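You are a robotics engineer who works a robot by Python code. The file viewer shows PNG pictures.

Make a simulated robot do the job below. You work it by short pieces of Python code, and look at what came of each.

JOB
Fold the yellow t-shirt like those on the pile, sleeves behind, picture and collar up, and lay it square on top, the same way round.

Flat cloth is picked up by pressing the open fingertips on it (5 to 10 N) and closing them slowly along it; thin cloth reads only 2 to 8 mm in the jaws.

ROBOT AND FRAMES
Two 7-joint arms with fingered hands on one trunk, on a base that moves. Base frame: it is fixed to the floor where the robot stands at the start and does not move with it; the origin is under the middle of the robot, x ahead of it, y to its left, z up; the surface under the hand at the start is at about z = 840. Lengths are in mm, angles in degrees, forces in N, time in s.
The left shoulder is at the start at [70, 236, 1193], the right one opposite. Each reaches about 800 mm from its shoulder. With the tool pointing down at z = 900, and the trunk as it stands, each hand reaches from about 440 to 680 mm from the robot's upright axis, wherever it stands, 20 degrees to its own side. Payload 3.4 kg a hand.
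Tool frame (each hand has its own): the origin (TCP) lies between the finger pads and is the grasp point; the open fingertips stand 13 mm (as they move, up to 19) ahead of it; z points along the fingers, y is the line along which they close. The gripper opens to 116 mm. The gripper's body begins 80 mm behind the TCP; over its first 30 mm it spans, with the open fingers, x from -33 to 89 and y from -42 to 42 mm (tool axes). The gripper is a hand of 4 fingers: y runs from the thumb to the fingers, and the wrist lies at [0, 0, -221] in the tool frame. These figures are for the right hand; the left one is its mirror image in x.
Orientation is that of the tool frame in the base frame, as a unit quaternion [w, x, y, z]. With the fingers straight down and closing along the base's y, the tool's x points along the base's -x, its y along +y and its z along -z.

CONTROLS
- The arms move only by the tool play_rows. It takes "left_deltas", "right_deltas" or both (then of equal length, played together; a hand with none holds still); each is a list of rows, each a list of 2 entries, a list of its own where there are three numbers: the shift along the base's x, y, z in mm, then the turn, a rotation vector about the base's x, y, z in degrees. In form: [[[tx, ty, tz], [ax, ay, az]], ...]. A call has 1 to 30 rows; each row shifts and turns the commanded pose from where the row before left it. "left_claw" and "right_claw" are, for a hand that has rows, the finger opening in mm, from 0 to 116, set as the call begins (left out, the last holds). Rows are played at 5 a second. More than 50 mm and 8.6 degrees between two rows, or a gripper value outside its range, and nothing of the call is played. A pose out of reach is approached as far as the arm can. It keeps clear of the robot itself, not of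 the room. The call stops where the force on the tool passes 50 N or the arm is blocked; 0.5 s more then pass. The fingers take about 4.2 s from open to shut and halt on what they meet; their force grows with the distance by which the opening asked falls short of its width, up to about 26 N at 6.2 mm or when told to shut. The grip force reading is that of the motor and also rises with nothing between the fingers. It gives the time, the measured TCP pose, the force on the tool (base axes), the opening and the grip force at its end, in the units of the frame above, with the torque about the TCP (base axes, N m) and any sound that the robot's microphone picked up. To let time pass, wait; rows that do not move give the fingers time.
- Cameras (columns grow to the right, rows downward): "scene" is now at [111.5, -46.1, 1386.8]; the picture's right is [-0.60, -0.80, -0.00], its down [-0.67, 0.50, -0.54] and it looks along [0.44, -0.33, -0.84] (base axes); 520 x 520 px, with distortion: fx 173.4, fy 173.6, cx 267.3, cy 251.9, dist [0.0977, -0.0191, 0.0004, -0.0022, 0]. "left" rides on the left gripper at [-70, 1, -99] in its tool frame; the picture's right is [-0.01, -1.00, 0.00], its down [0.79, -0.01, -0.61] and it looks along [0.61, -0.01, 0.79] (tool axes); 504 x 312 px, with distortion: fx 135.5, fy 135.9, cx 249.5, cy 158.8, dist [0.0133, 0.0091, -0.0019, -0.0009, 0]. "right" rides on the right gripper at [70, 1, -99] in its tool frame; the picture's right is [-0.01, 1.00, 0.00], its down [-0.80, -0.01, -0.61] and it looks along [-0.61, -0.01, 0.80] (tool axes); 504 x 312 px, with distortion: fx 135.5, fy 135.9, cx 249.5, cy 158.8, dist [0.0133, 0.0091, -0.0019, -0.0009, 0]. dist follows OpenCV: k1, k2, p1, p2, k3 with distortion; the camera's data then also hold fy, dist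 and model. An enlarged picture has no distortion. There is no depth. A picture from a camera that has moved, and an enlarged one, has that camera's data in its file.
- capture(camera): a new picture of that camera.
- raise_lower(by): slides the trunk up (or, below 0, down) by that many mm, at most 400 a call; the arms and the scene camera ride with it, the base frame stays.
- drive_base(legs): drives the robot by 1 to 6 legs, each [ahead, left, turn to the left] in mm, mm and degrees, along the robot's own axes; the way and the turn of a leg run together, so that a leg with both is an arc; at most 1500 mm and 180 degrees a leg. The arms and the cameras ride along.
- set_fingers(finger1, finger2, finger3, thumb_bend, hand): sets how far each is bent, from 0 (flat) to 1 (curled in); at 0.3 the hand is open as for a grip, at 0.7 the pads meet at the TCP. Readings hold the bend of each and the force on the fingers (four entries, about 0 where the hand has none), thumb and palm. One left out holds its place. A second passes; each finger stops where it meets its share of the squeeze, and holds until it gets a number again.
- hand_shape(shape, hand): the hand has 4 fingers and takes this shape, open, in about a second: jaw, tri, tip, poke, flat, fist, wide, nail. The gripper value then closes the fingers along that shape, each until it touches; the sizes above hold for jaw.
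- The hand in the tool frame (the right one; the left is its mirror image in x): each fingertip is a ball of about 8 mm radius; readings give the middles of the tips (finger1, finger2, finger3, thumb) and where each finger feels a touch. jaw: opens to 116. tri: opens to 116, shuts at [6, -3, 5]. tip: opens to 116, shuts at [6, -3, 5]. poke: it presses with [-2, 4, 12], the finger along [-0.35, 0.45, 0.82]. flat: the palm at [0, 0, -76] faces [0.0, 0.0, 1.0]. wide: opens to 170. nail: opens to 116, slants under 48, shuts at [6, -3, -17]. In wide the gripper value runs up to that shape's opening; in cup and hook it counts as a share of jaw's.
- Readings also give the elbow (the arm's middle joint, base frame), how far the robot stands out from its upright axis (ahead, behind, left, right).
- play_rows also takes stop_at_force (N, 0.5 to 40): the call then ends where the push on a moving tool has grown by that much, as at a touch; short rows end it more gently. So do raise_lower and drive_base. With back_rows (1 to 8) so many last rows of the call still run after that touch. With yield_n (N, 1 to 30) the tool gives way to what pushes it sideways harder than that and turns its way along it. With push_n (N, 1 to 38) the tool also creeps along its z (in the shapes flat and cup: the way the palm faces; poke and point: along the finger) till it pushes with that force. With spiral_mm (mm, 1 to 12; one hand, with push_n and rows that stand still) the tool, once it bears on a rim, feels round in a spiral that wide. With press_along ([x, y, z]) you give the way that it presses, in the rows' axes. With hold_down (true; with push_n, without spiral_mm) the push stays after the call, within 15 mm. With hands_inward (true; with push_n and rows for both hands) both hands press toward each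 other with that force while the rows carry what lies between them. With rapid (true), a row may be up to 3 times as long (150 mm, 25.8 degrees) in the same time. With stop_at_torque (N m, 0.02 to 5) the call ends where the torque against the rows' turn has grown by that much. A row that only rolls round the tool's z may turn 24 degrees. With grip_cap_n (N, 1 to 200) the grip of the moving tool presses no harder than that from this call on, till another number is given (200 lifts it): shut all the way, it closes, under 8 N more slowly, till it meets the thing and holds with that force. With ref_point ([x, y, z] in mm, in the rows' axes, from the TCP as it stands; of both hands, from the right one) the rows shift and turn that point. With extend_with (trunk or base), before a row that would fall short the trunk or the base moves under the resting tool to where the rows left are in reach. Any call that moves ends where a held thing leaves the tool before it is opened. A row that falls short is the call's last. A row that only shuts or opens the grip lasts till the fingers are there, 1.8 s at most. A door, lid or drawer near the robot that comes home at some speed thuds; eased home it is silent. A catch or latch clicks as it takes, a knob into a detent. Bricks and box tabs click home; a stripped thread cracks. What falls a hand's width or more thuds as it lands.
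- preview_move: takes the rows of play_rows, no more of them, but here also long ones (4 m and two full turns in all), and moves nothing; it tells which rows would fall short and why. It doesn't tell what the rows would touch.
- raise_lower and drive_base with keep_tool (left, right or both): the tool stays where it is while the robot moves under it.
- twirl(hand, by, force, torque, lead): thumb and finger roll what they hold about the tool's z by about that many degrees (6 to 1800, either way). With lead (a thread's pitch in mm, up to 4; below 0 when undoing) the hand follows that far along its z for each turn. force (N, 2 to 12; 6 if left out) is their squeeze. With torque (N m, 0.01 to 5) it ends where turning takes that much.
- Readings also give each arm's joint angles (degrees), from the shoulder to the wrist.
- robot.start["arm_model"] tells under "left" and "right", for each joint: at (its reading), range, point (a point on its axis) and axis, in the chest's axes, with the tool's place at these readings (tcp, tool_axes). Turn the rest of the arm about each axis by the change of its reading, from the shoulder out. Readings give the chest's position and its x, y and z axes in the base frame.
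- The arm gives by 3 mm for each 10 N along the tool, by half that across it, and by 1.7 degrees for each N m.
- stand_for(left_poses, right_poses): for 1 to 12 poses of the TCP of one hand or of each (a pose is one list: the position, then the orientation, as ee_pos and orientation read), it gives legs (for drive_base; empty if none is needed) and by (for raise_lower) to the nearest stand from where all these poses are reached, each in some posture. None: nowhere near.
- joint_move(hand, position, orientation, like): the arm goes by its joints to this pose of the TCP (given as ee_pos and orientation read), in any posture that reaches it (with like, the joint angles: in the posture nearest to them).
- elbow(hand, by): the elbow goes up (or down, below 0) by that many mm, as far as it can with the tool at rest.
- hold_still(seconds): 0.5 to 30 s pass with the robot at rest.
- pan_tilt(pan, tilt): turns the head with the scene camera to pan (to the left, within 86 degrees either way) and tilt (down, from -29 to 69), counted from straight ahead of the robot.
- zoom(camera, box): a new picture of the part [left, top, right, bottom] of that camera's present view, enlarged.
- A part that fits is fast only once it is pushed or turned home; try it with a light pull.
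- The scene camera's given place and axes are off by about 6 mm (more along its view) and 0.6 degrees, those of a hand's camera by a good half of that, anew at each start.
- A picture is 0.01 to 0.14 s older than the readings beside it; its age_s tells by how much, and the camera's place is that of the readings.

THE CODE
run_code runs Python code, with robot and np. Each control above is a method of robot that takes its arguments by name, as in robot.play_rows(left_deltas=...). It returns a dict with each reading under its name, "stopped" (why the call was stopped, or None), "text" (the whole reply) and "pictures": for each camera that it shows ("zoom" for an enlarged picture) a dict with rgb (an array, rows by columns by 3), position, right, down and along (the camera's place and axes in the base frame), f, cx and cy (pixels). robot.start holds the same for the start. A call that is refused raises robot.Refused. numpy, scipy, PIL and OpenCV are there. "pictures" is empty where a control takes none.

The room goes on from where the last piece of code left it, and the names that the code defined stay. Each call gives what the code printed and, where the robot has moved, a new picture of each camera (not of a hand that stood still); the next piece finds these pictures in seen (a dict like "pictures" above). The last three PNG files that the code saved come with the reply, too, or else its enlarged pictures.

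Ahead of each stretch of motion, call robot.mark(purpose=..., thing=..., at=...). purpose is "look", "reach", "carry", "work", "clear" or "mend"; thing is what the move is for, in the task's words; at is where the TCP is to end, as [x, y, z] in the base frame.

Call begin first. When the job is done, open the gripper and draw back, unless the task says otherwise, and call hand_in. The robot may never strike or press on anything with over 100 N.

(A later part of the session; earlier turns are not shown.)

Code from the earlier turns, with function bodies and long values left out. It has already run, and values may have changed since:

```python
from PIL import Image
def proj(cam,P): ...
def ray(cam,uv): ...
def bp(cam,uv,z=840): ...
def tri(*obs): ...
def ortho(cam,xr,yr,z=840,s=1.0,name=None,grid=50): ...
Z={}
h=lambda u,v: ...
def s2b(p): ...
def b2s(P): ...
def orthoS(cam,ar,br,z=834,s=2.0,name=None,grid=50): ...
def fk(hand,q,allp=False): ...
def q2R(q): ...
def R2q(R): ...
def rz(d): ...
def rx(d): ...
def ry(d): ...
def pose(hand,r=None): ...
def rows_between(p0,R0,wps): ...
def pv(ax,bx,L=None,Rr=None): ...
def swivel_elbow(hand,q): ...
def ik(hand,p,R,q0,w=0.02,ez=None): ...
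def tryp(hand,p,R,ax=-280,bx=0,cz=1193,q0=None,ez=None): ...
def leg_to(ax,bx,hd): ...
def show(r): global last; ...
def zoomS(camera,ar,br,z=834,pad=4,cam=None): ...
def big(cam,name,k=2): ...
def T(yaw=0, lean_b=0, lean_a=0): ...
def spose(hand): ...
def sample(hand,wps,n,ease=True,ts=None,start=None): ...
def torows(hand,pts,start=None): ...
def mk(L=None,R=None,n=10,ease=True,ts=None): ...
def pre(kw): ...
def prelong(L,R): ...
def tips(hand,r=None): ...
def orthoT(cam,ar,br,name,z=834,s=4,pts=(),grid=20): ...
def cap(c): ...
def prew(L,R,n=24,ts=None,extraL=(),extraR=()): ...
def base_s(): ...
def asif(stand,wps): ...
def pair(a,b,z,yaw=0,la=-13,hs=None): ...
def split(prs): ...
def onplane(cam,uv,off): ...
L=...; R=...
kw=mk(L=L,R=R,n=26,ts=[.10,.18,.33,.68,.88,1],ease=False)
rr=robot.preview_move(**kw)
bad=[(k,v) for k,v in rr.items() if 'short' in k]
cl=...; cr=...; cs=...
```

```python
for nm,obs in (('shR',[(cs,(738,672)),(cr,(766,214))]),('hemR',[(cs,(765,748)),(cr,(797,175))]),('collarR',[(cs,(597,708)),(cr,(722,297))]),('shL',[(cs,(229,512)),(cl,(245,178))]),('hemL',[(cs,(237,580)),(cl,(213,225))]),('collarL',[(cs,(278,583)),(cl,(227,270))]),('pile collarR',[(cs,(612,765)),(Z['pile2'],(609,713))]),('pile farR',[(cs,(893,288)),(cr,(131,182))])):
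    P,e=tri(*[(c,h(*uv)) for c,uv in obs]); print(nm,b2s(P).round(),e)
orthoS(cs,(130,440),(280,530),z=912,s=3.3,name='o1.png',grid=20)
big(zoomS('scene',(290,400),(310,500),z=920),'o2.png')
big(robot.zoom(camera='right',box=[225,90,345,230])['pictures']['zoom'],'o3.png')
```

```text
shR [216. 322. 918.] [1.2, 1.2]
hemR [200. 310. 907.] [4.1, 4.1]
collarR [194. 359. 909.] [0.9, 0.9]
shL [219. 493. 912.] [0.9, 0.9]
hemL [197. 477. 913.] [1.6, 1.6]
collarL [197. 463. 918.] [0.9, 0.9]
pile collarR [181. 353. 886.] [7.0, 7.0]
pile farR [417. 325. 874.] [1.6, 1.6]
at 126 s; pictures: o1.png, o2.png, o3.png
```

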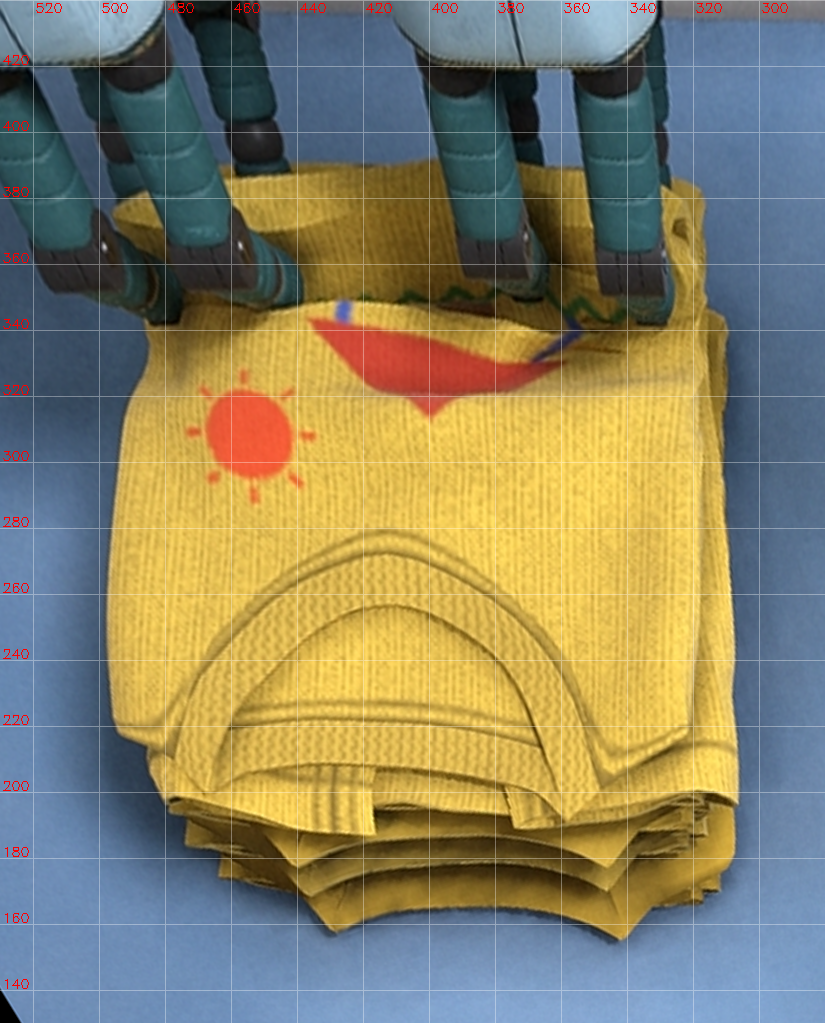

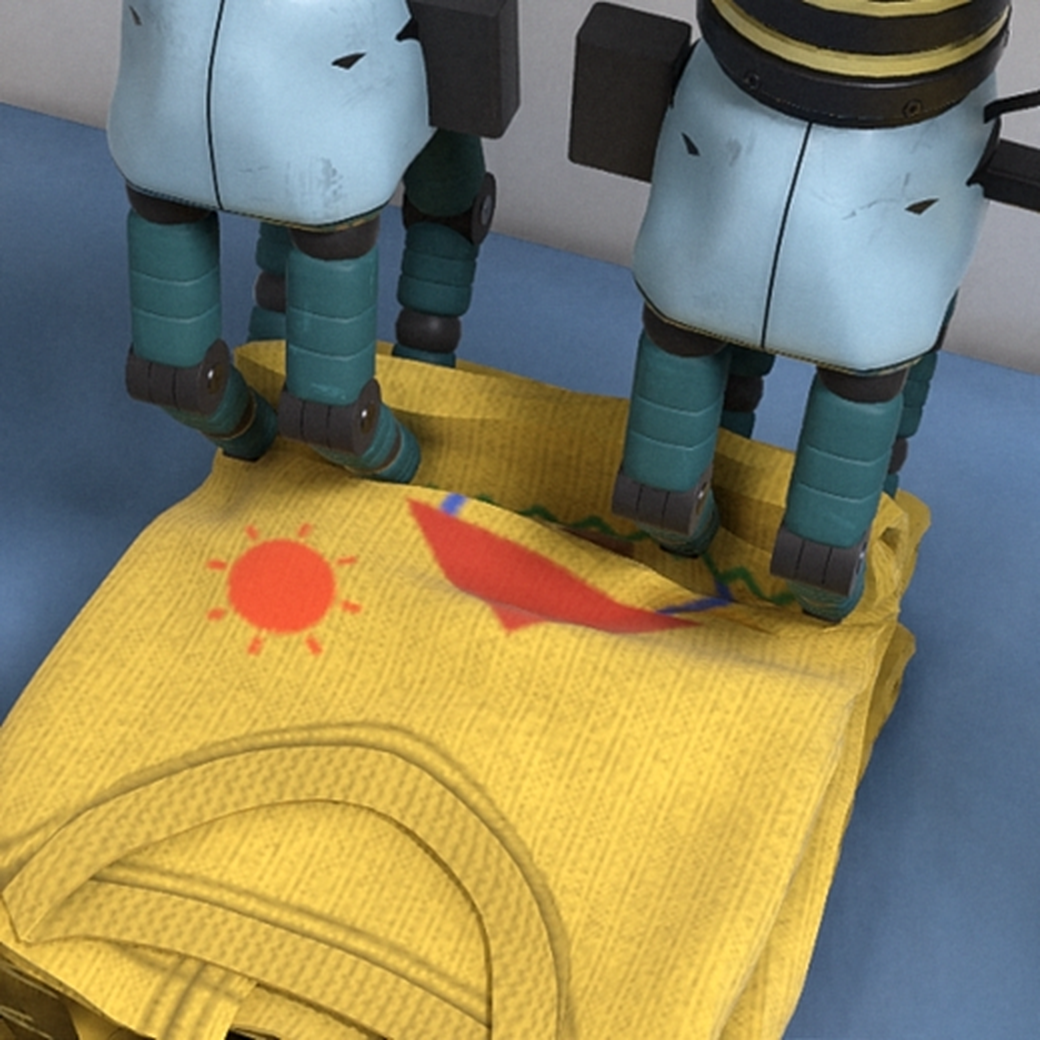

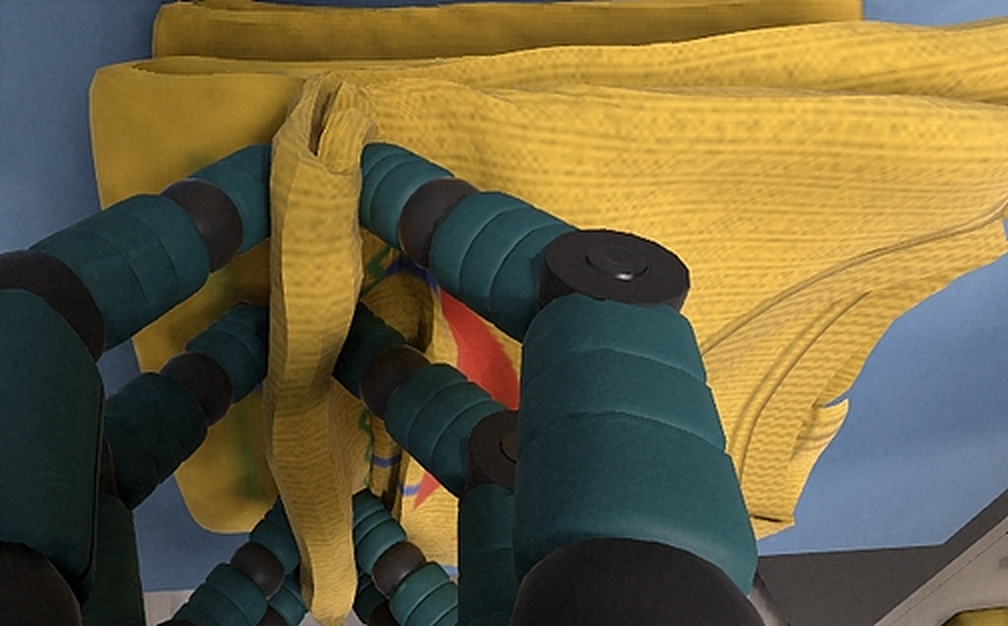

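```python
L,R=split([pair(352,407,945,1,4),pair(285,407,1005,1,9),pair(205,407,1085,1,14),pair(166,407,1118,1,16)])
kw=mk(L=L,R=R,n=15,ts=[.10,.42,.8,1])
rr=robot.preview_move(**kw); bad=[(k,v) for k,v in rr.items() if 'short' in k]; print(bad)
if not bad:
    robot.mark(purpose='mend',thing='folded yellow t-shirt on the pile',at=s2b([374,463,934]).round().tolist())
    r=robot.play_rows(**kw); show(r)
    cs=robot.zoom(camera='scene',box=[185,195,315,325])['pictures']['zoom']; big(cs,'o1.png')
    cl=robot.zoom(camera='left',box=[210,50,370,170])['pictures']['zoom']; big(cl,'o2.png')
    cr=robot.zoom(camera='right',box=[130,50,290,170])['pictures']['zoom']; big(cr,'o3.png')
```

```text
[]
t 129.6 stopped None
  left [ 167.4  463.7 1114.2] z [-0.27 -0.04 -0.96] x [ 0.03 -1.    0.03] F [-0.1, -1.1, -0.6] w 3.4 gf 26.4 ff [0.0, 0.0, 0.0, 0.1, 0.1, 0.0] q [114.0, 36.0, -95.0, 100.0, -56.0, 105.0, 48.0] el [  -9.  662. 1287.]
  right [ 170.1  351.2 1114.1] z [-0.27  0.03 -0.96] x [ 0.01 -1.   -0.04] F [-0.2, 0.3, -0.3] w 4.0 gf 25.8 ff [0.1, 0.1, 0.0, 0.0, 0.0, 0.1] q [102.0, 18.0, -79.0, 97.0, -62.0, 98.0, 104.0] el [ 256.   48. 1253.]
  base [-154.8  213.6    0. ] 19.8 chest z 1192.6
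at 131 s; pictures: scene, right, left, o1.png, o2.png, o3.png
```

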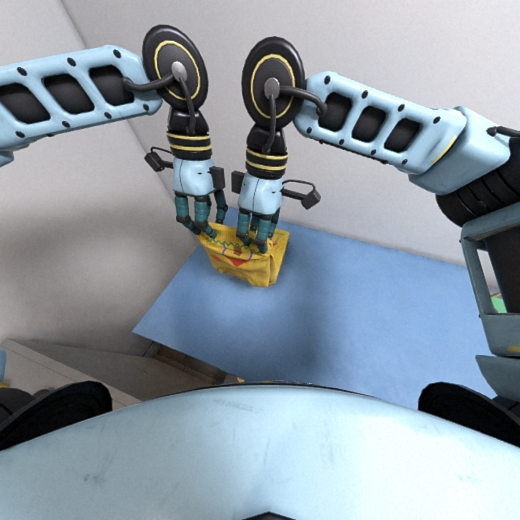

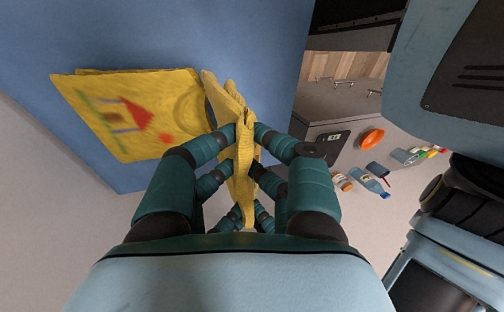

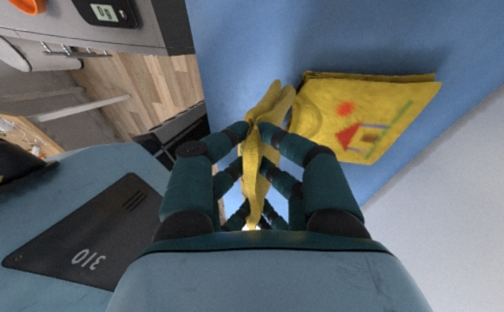

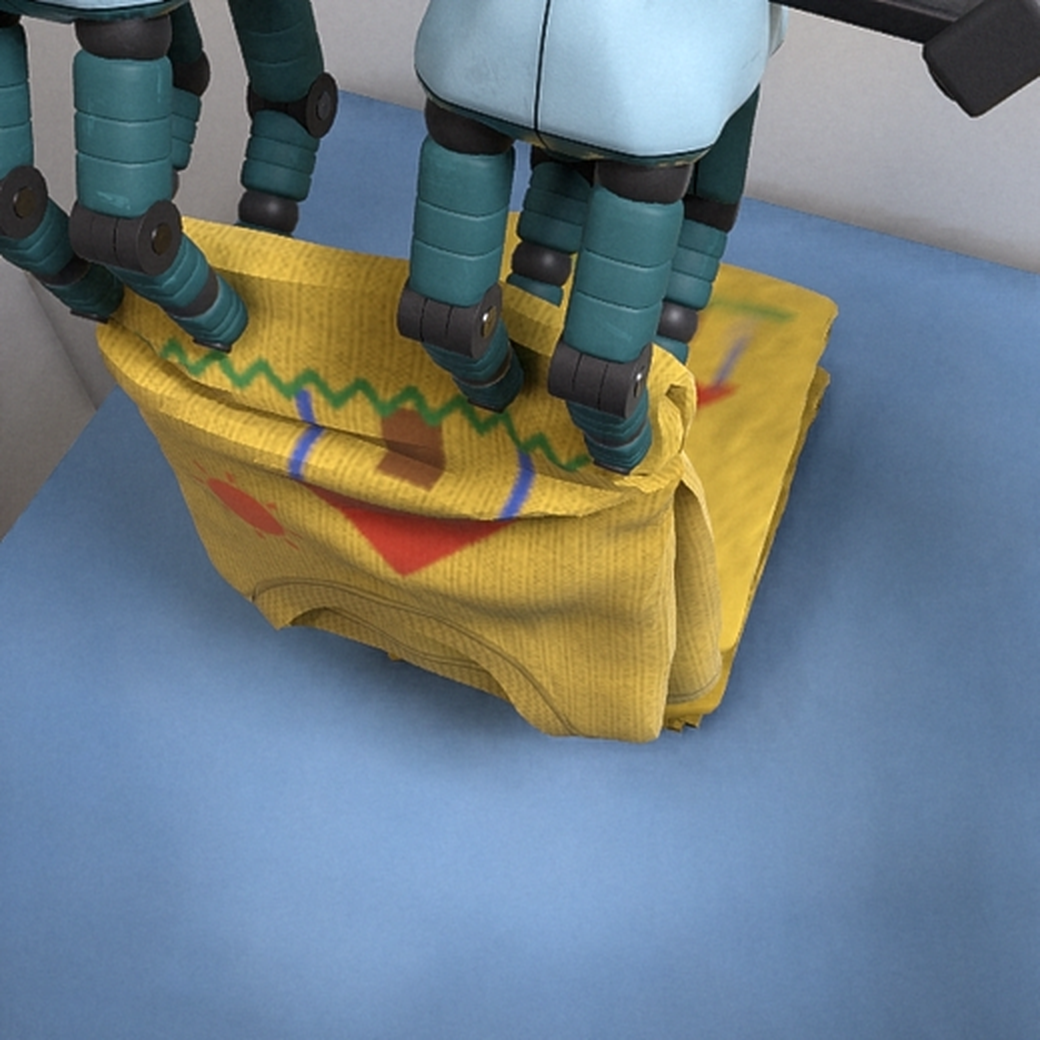

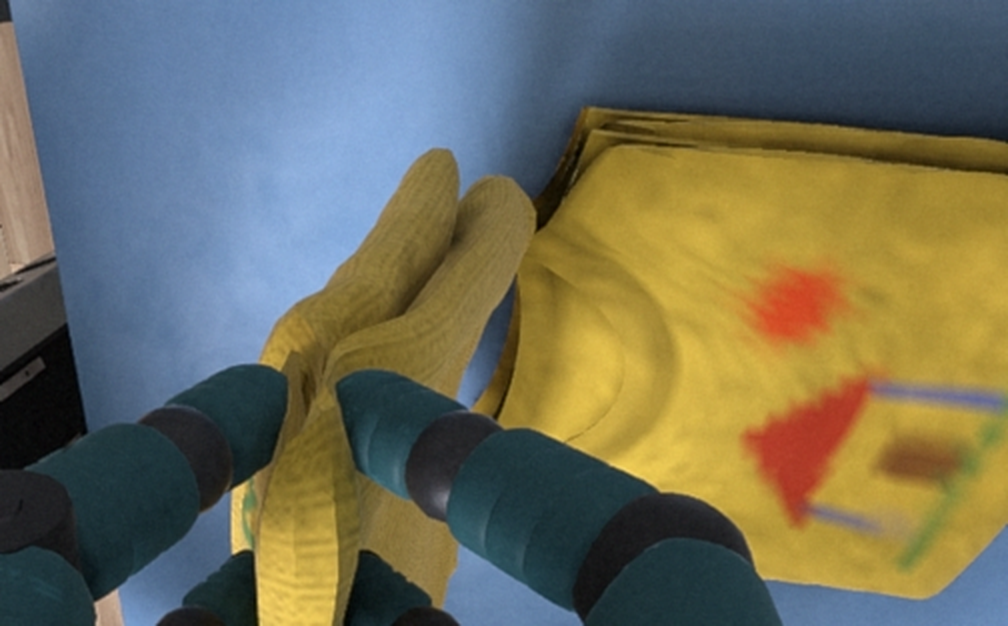

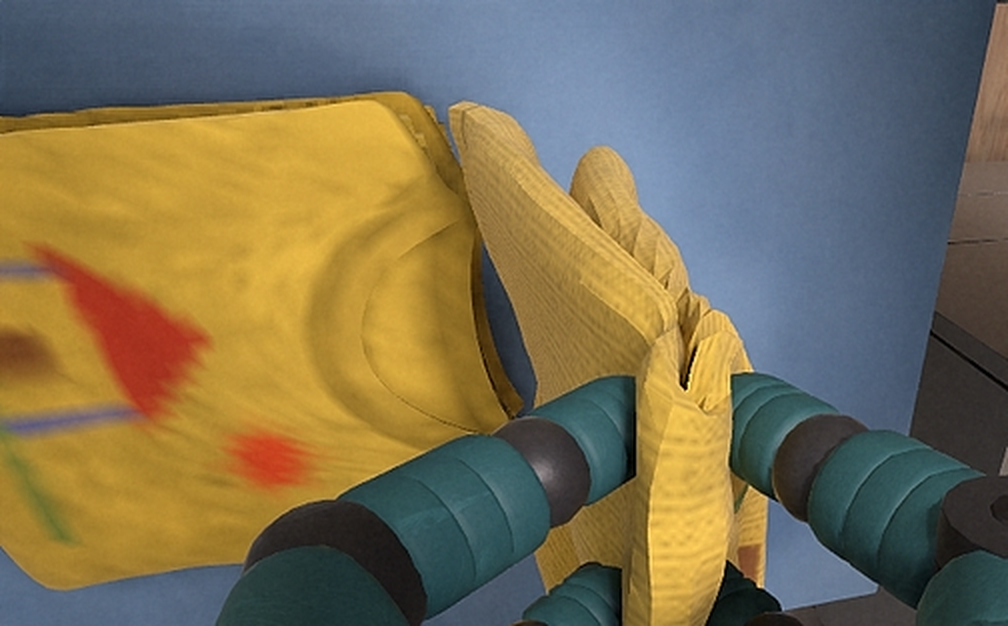

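```python
for nm,obs in (('hang shR',[(cs,(658,735)),(cr,(602,147))]),('hang hemR',[(cs,(722,672)),(cr,(455,106))])):
    P,e=tri(*[(c,h(*uv)) for c,uv in obs]); print(nm,b2s(P).round(),e)
for z in (890,900,912): print(z,'L',b2s(bp(cl,[h(440,148),h(500,176),h(536,215),h(465,360)],z)).round()[:,:2].tolist(),'pile',b2s(bp(cl,[h(612,147),h(590,131),h(515,245)],z)).round()[:,:2].tolist(),'R',b2s(bp(cr,[h(602,147),h(455,106),h(490,250),h(535,400)],z)).round()[:,:2].tolist(),'pile',b2s(bp(cr,[h(375,100),h(420,140),h(475,280),h(45,585)],z)).round()[:,:2].tolist())
P,e=tri((cl,h(795,525)),(cr,h(38,244))); print('roof R corner',b2s(P).round(),e)
P,e=tri((cl,h(745,437)),(cr,h(210,340))); print('roof tip',b2s(P).round(),e)
P,e=tri((cl,h(796,303)),(cr,h(270,461))); print('sun',b2s(P).round(),e)
```

```text
hang shR [157. 322. 931.] [0.3, 0.3]
hang hemR [203. 313. 900.] [0.6, 0.6]
890 L [[160.0, 486.0], [184.0, 478.0], [200.0, 466.0], [184.0, 404.0]] pile [[221.0, 491.0], [213.0, 495.0], [195.0, 455.0]] R [[151.0, 329.0], [203.0, 314.0], [200.0, 364.0], [191.0, 430.0]] pile [[229.0, 312.0], [217.0, 325.0], [208.0, 375.0], [419.0, 492.0]]
900 L [[161.0, 488.0], [184.0, 480.0], [200.0, 468.0], [184.0, 409.0]] pile [[220.0, 492.0], [212.0, 497.0], [195.0, 457.0]] R [[153.0, 328.0], [203.0, 313.0], [199.0, 361.0], [192.0, 426.0]] pile [[228.0, 311.0], [217.0, 323.0], [207.0, 372.0], [412.0, 486.0]]
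912 L [[162.0, 490.0], [185.0, 483.0], [200.0, 471.0], [184.0, 414.0]] pile [[219.0, 494.0], [211.0, 498.0], [195.0, 460.0]] R [[154.0, 326.0], [202.0, 312.0], [199.0, 358.0], [192.0, 420.0]] pile [[227.0, 310.0], [216.0, 321.0], [207.0, 368.0], [404.0, 478.0]]
roof R corner [345. 350. 894.] [3.7, 3.7]
roof tip [308. 388. 893.] [2.5, 2.5]
sun [305. 444. 890.] [3.5, 3.5]
at 131 s; pictures: none, as the robot has not moved
```

```python
cl2=robot.zoom(camera='left',box=[270,50,460,180])['pictures']['zoom']; big(cl2,'o1.png')
cr2=robot.zoom(camera='right',box=[35,50,225,180])['pictures']['zoom']; big(cr2,'o2.png')
A=orthoS(cl2,(150,460),(280,530),z=892,s=2,grid=20); B=orthoS(cr2,(150,460),(280,530),z=892,s=2,grid=20)
Image.fromarray(np.hstack([A,B])).save('o3.png')
print('bottom L corner',b2s(bp(cl,[h(585,108)],845)).round())
```

```text
bottom L corner [[211. 497. 845.]]
at 135 s; pictures: o1.png, o2.png, o3.png
```

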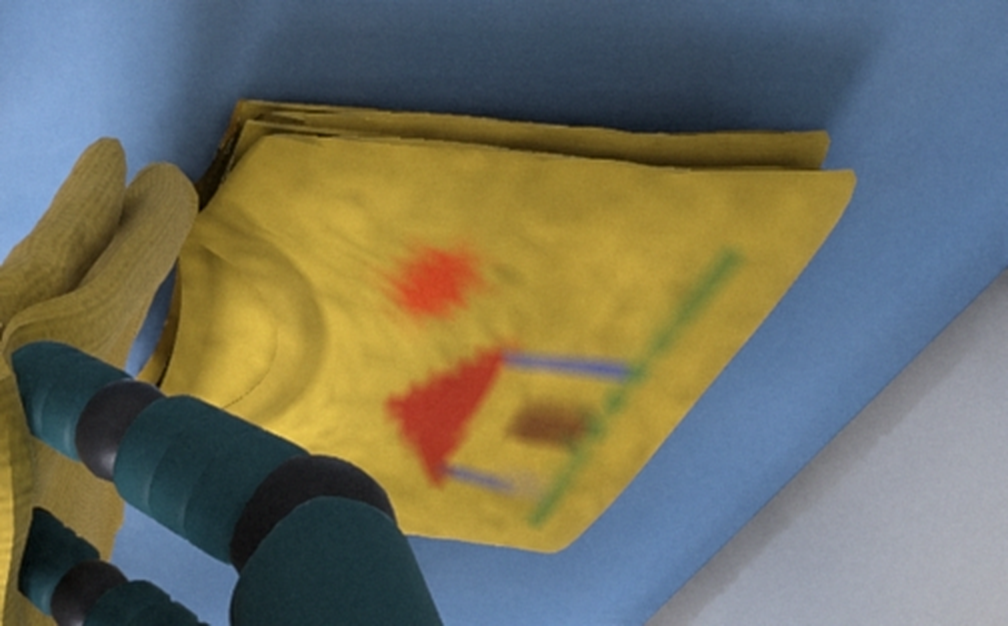

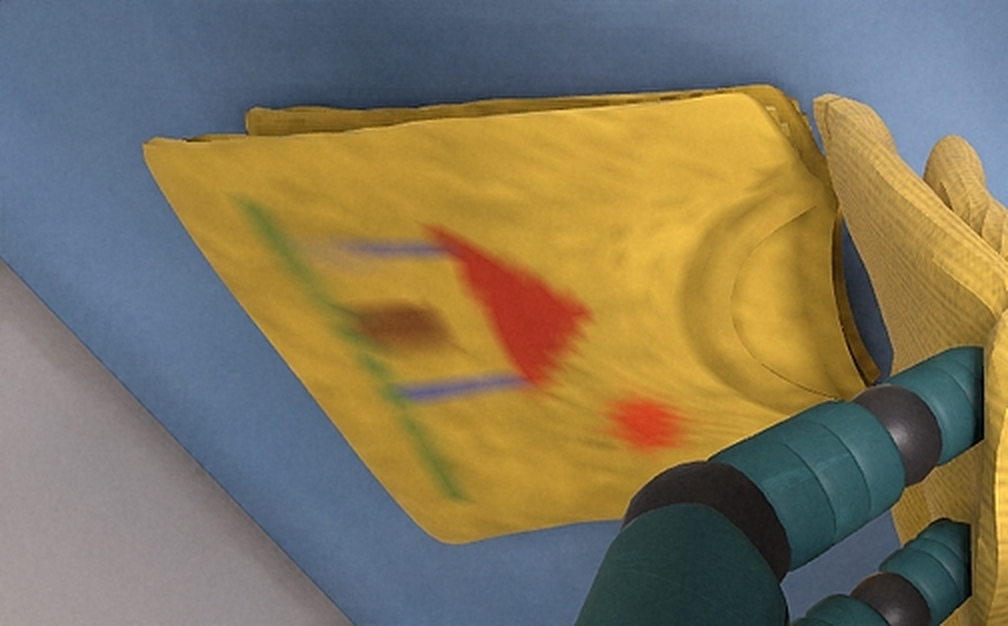

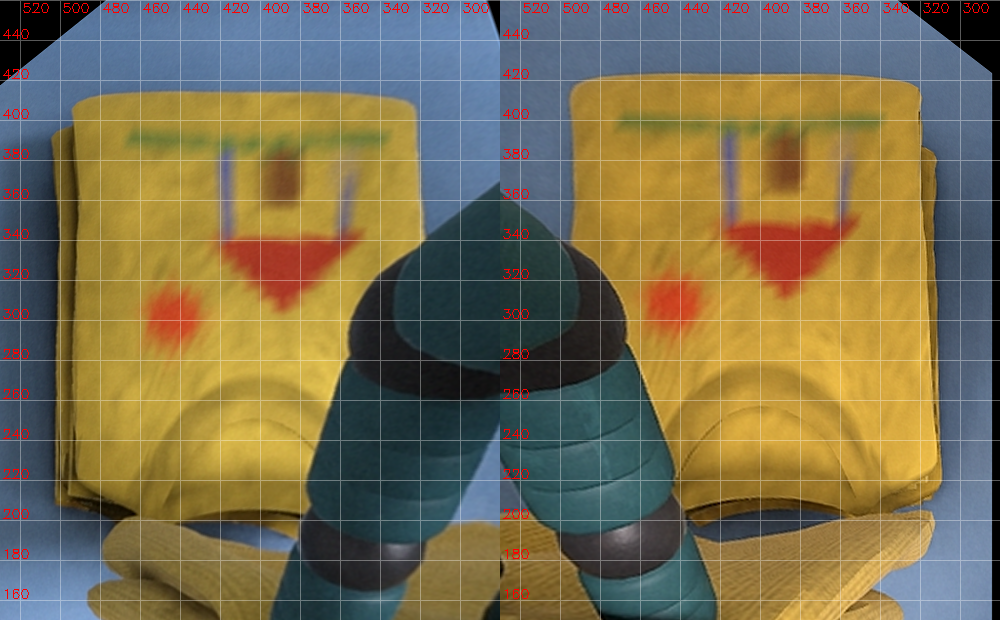

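```python
L,R=split([pair(180,407,1108,1,17),pair(200,407,1092,1,18),pair(285,407,1012,1,14),pair(350,407,958,1,8),pair(380,407,943,1,4)])
kw=mk(L=L,R=R,n=20,ts=[.08,.18,.55,.85,1],ease=False)
rr=robot.preview_move(**kw); bad=[(k,v) for k,v in rr.items() if 'short' in k]; print(bad)
if not bad:
    robot.mark(purpose='carry',thing='folded yellow t-shirt',at=s2b([388,463,942]).round().tolist())
    r=robot.play_rows(**kw); show(r)
    cs=zoomS('scene',(160,450),(290,520),z=900); big(cs,'o1.png')
    cl=robot.zoom(camera='left',box=[0,40,340,260])['pictures']['zoom']; big(cl,'o2.png')
    cr=robot.zoom(camera='right',box=[164,40,504,260])['pictures']['zoom']; big(cr,'o3.png')
```

```text
[]
t 141.9 stopped None
  left [379.1 462.1 943.1] z [-0.08 -0.04 -1.  ] x [ 0.02 -1.    0.04] F [0.0, -0.8, 1.2] w 3.4 gf 26.2 ff [0.0, 0.1, 0.0, 0.0, 0.1, 0.0] q [92.0, 3.0, -103.0, 42.0, -76.0, 86.0, 19.0] el [  96.  536. 1196.]
  right [381.  350.4 942.9] z [-0.08  0.03 -1.  ] x [ 0.01 -1.   -0.03] F [-1.2, 1.3, 0.7] w 4.0 gf 26.5 ff [0.0, 0.0, 0.0, 0.0, 0.1, 0.1] q [88.0, 14.0, -93.0, 63.0, -85.0, 86.0, 68.0] el [ 260.   69. 1184.]
  base [-154.9  213.6    0. ] 19.8 chest z 1192.6
at 143 s; pictures: scene, right, left, o1.png, o2.png, o3.png
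```

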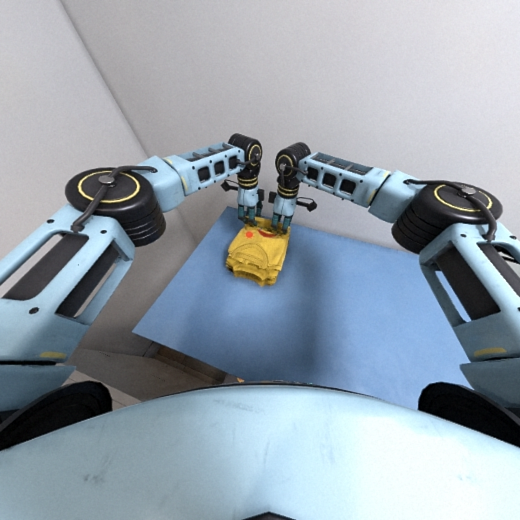

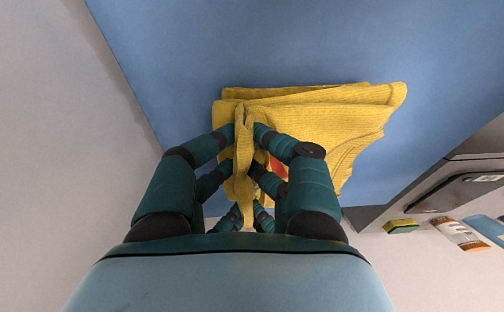

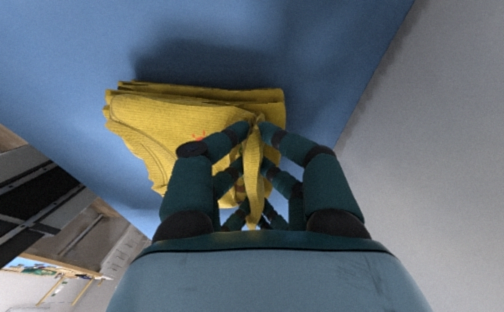

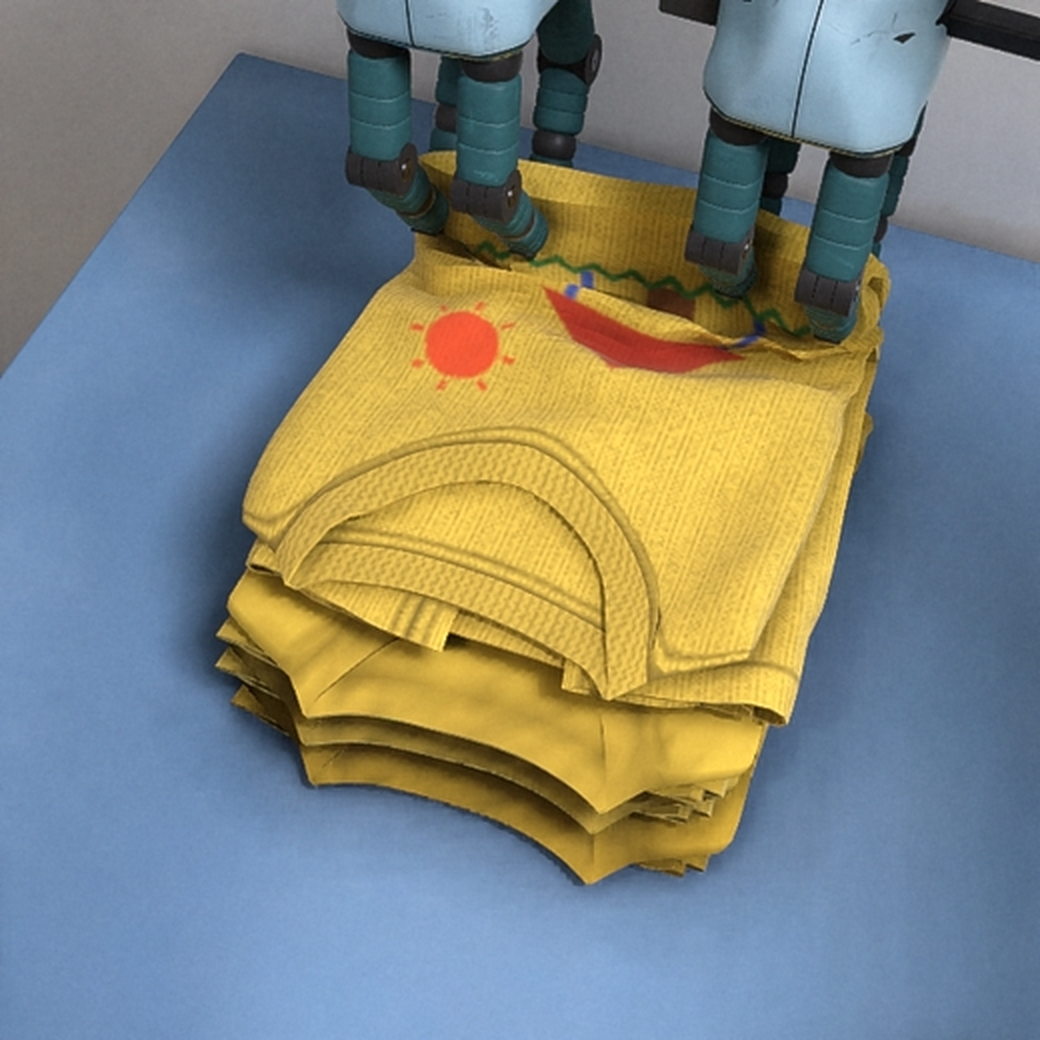

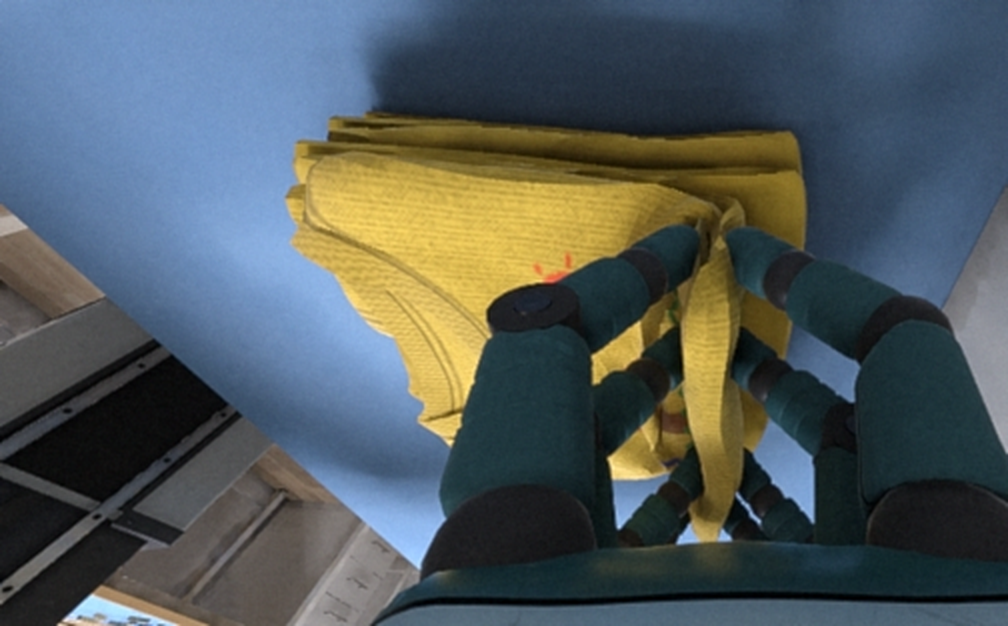

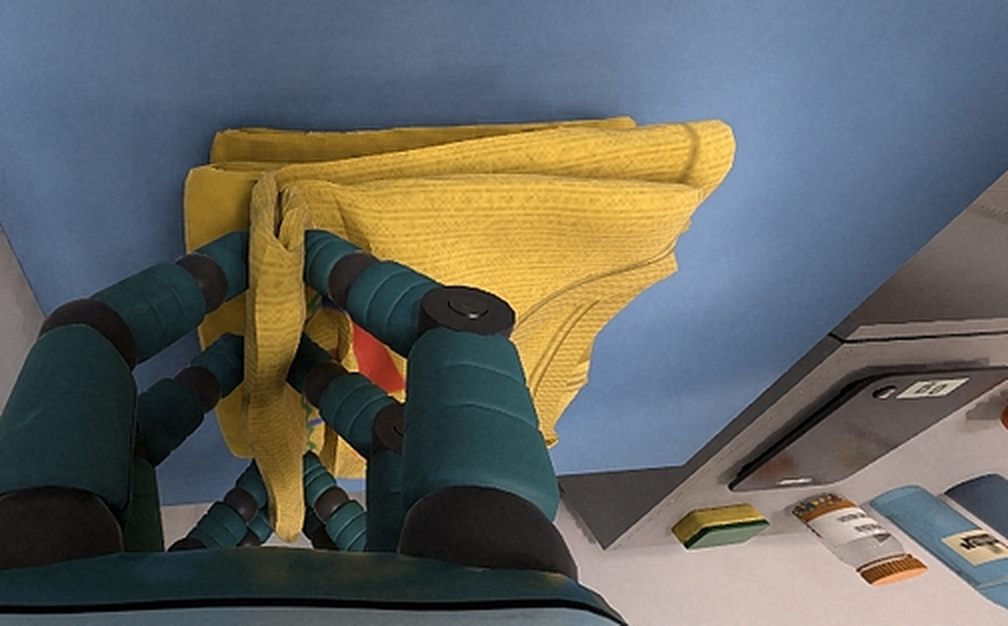

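```python
def meas():
    for nm,c,uv in (): pass
L,R=split([pair(356,407,939,1,10)])
kw=mk(L=L,R=R,n=6)
rr=robot.preview_move(**kw); bad=[(k,v) for k,v in rr.items() if 'short' in k]; print(bad)
A=orthoS(cs,(150,450),(285,525),z=912,s=2.1,grid=20)
if not bad:
    r=robot.play_rows(**kw); show(r)
    cs=zoomS('scene',(160,450),(290,520),z=900)
    B=orthoS(cs,(150,450),(285,525),z=912,s=2.1,grid=20); Image.fromarray(np.hstack([A,B])).save('o1.png')
    cl=robot.zoom(camera='left',box=[0,40,340,260])['pictures']['zoom']; big(cl,'o2.png')
    cr=robot.zoom(camera='right',box=[164,40,504,260])['pictures']['zoom']; big(cr,'o3.png')
```

```text
[]
t 144.3 stopped None
  left [355.8 463.2 939.4] z [-0.17 -0.04 -0.99] x [ 0.02 -1.    0.04] F [1.1, -1.4, 1.2] w 3.4 gf 26.0 ff [0.0, 0.0, 0.0, 0.0, 0.0, 0.0] q [92.0, 4.0, -103.0, 44.0, -75.0, 91.0, 20.0] el [  94.  542. 1194.]
  right [357.4 351.4 939.6] z [-0.17  0.04 -0.99] x [ 0.01 -1.   -0.04] F [1.3, -0.7, 2.1] w 4.0 gf 26.6 ff [0.0, 0.0, 0.1, 0.0, 0.1, 0.0] q [87.0, 14.0, -92.0, 65.0, -82.0, 88.0, 69.0] el [ 259.   67. 1178.]
  base [-154.8  213.6    0. ] 19.8 chest z 1192.6
at 146 s; pictures: scene, right, left, o1.png, o2.png, o3.png
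```

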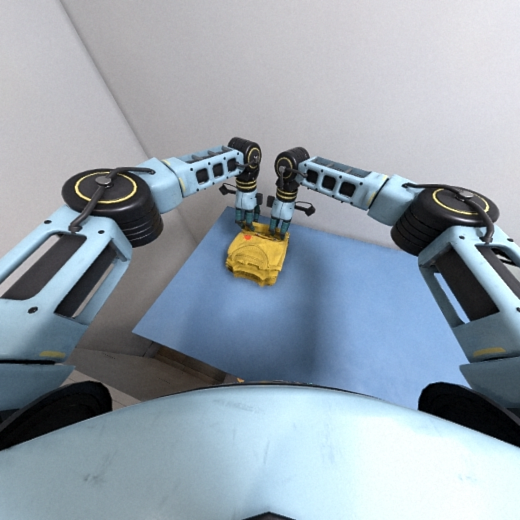

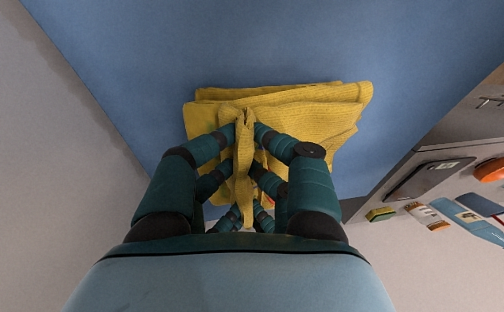

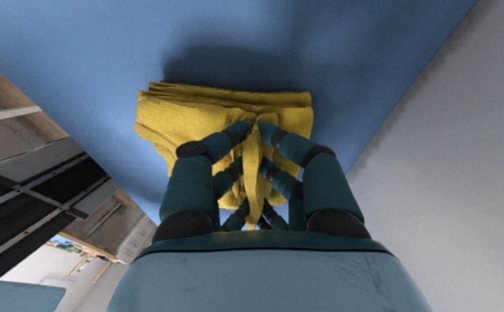

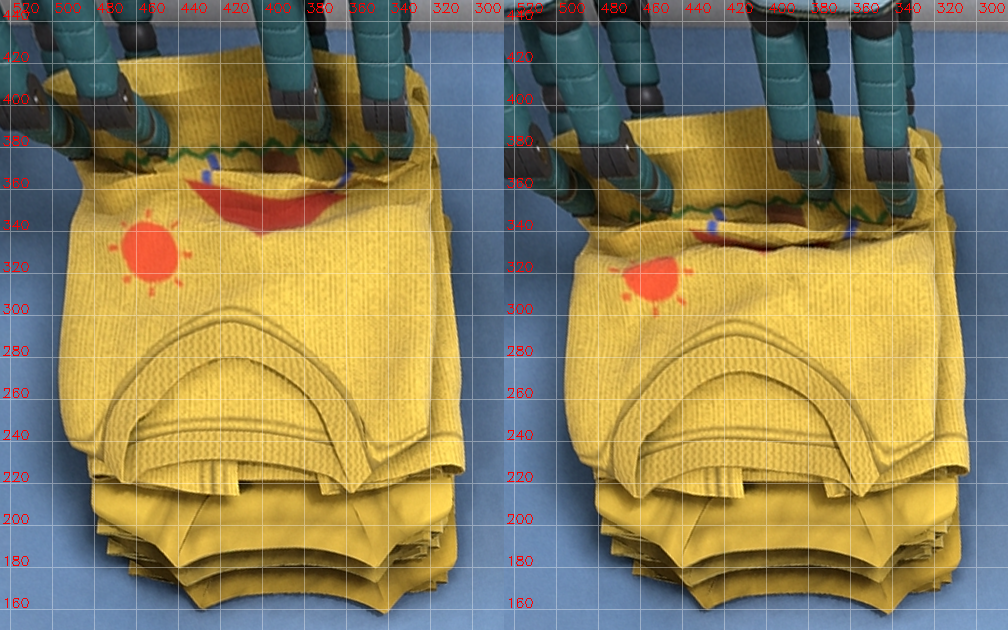

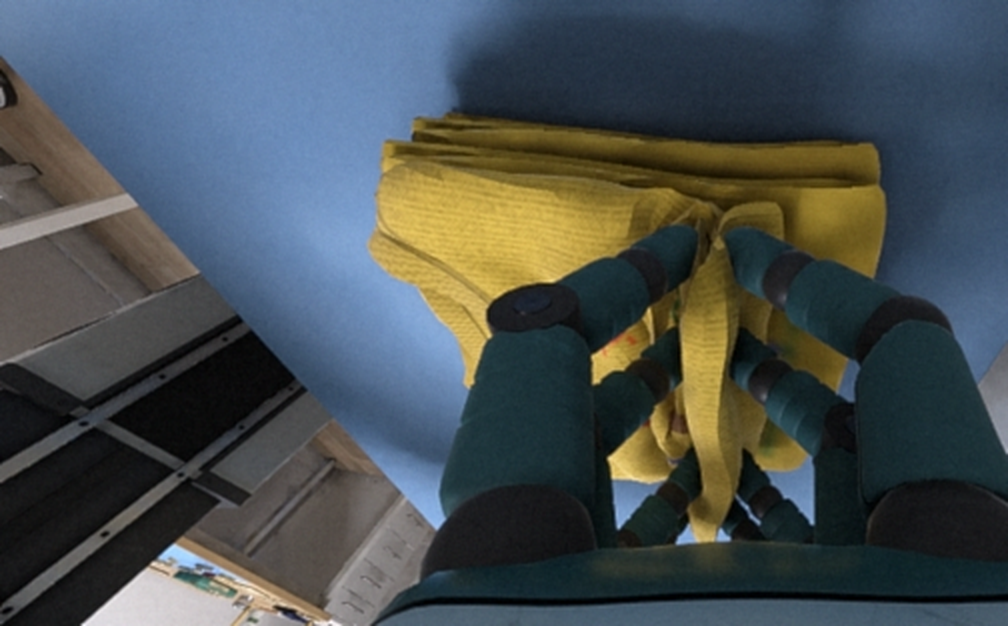

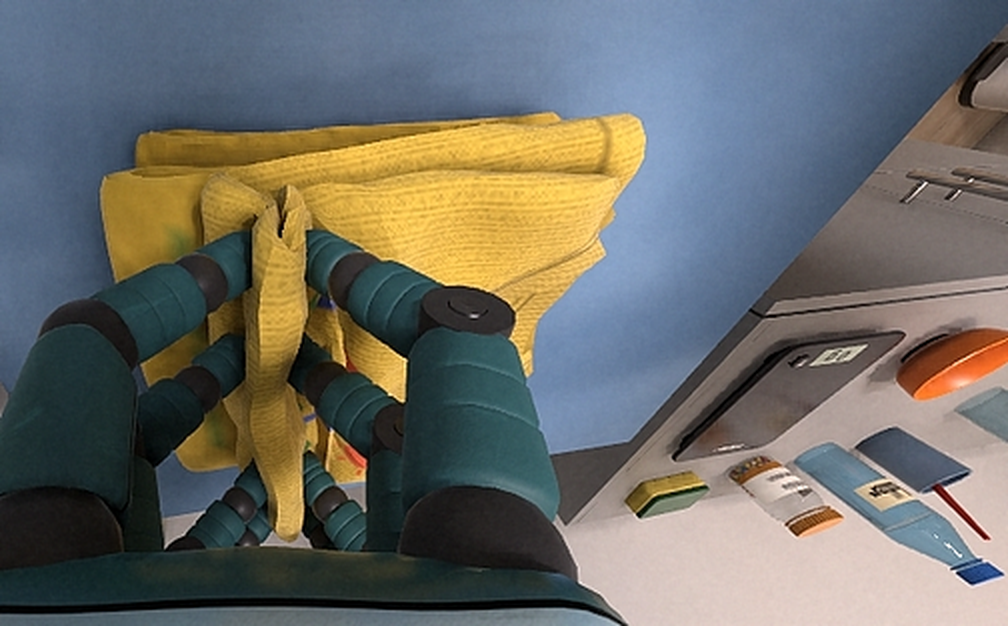

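```python
robot.mark(purpose='mend',thing='folded yellow t-shirt on the pile',at=s2b([352,463,942]).round().tolist())
L,R=split([pair(352,407,962,1,10),pair(290,407,1022,1,12),pair(210,407,1092,1,15),pair(158,407,1116,1,16)])
kw=mk(L=L,R=R,n=15,ts=[.12,.42,.78,1])
rr=robot.preview_move(**kw); bad=[(k,v) for k,v in rr.items() if 'short' in k]; print(bad)
if not bad:
    r=robot.play_rows(**kw); show(r)
    cs=robot.zoom(camera='scene',box=[185,195,315,325])['pictures']['zoom']; big(cs,'o1.png')
    cl=robot.zoom(camera='left',box=[210,50,370,170])['pictures']['zoom']; big(cl,'o2.png')
    cr=robot.zoom(camera='right',box=[130,50,290,170])['pictures']['zoom']; big(cr,'o3.png')
```

```text
[]
t 149.4 stopped None
  left [ 156.1  464.2 1115.8] z [-0.27 -0.04 -0.96] x [ 0.03 -1.    0.03] F [0.2, -1.4, -0.4] w 3.4 gf 26.6 ff [0.0, 0.0, 0.0, 0.0, 0.1, 0.1] q [114.0, 38.0, -94.0, 103.0, -56.0, 106.0, 50.0] el [ -15.  667. 1286.]
  right [ 157.6  351.  1115.7] z [-0.27  0.02 -0.96] x [ 0.01 -1.   -0.03] F [0.4, 1.1, 0.1] w 4.0 gf 25.8 ff [0.0, 0.0, 0.0, 0.0, 0.0, 0.0] q [102.0, 17.0, -79.0, 98.0, -61.0, 98.0, 105.0] el [ 255.   51. 1256.]
  base [-154.9  213.6    0. ] 19.8 chest z 1192.8
at 151 s; pictures: scene, right, left, o1.png, o2.png, o3.png
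```

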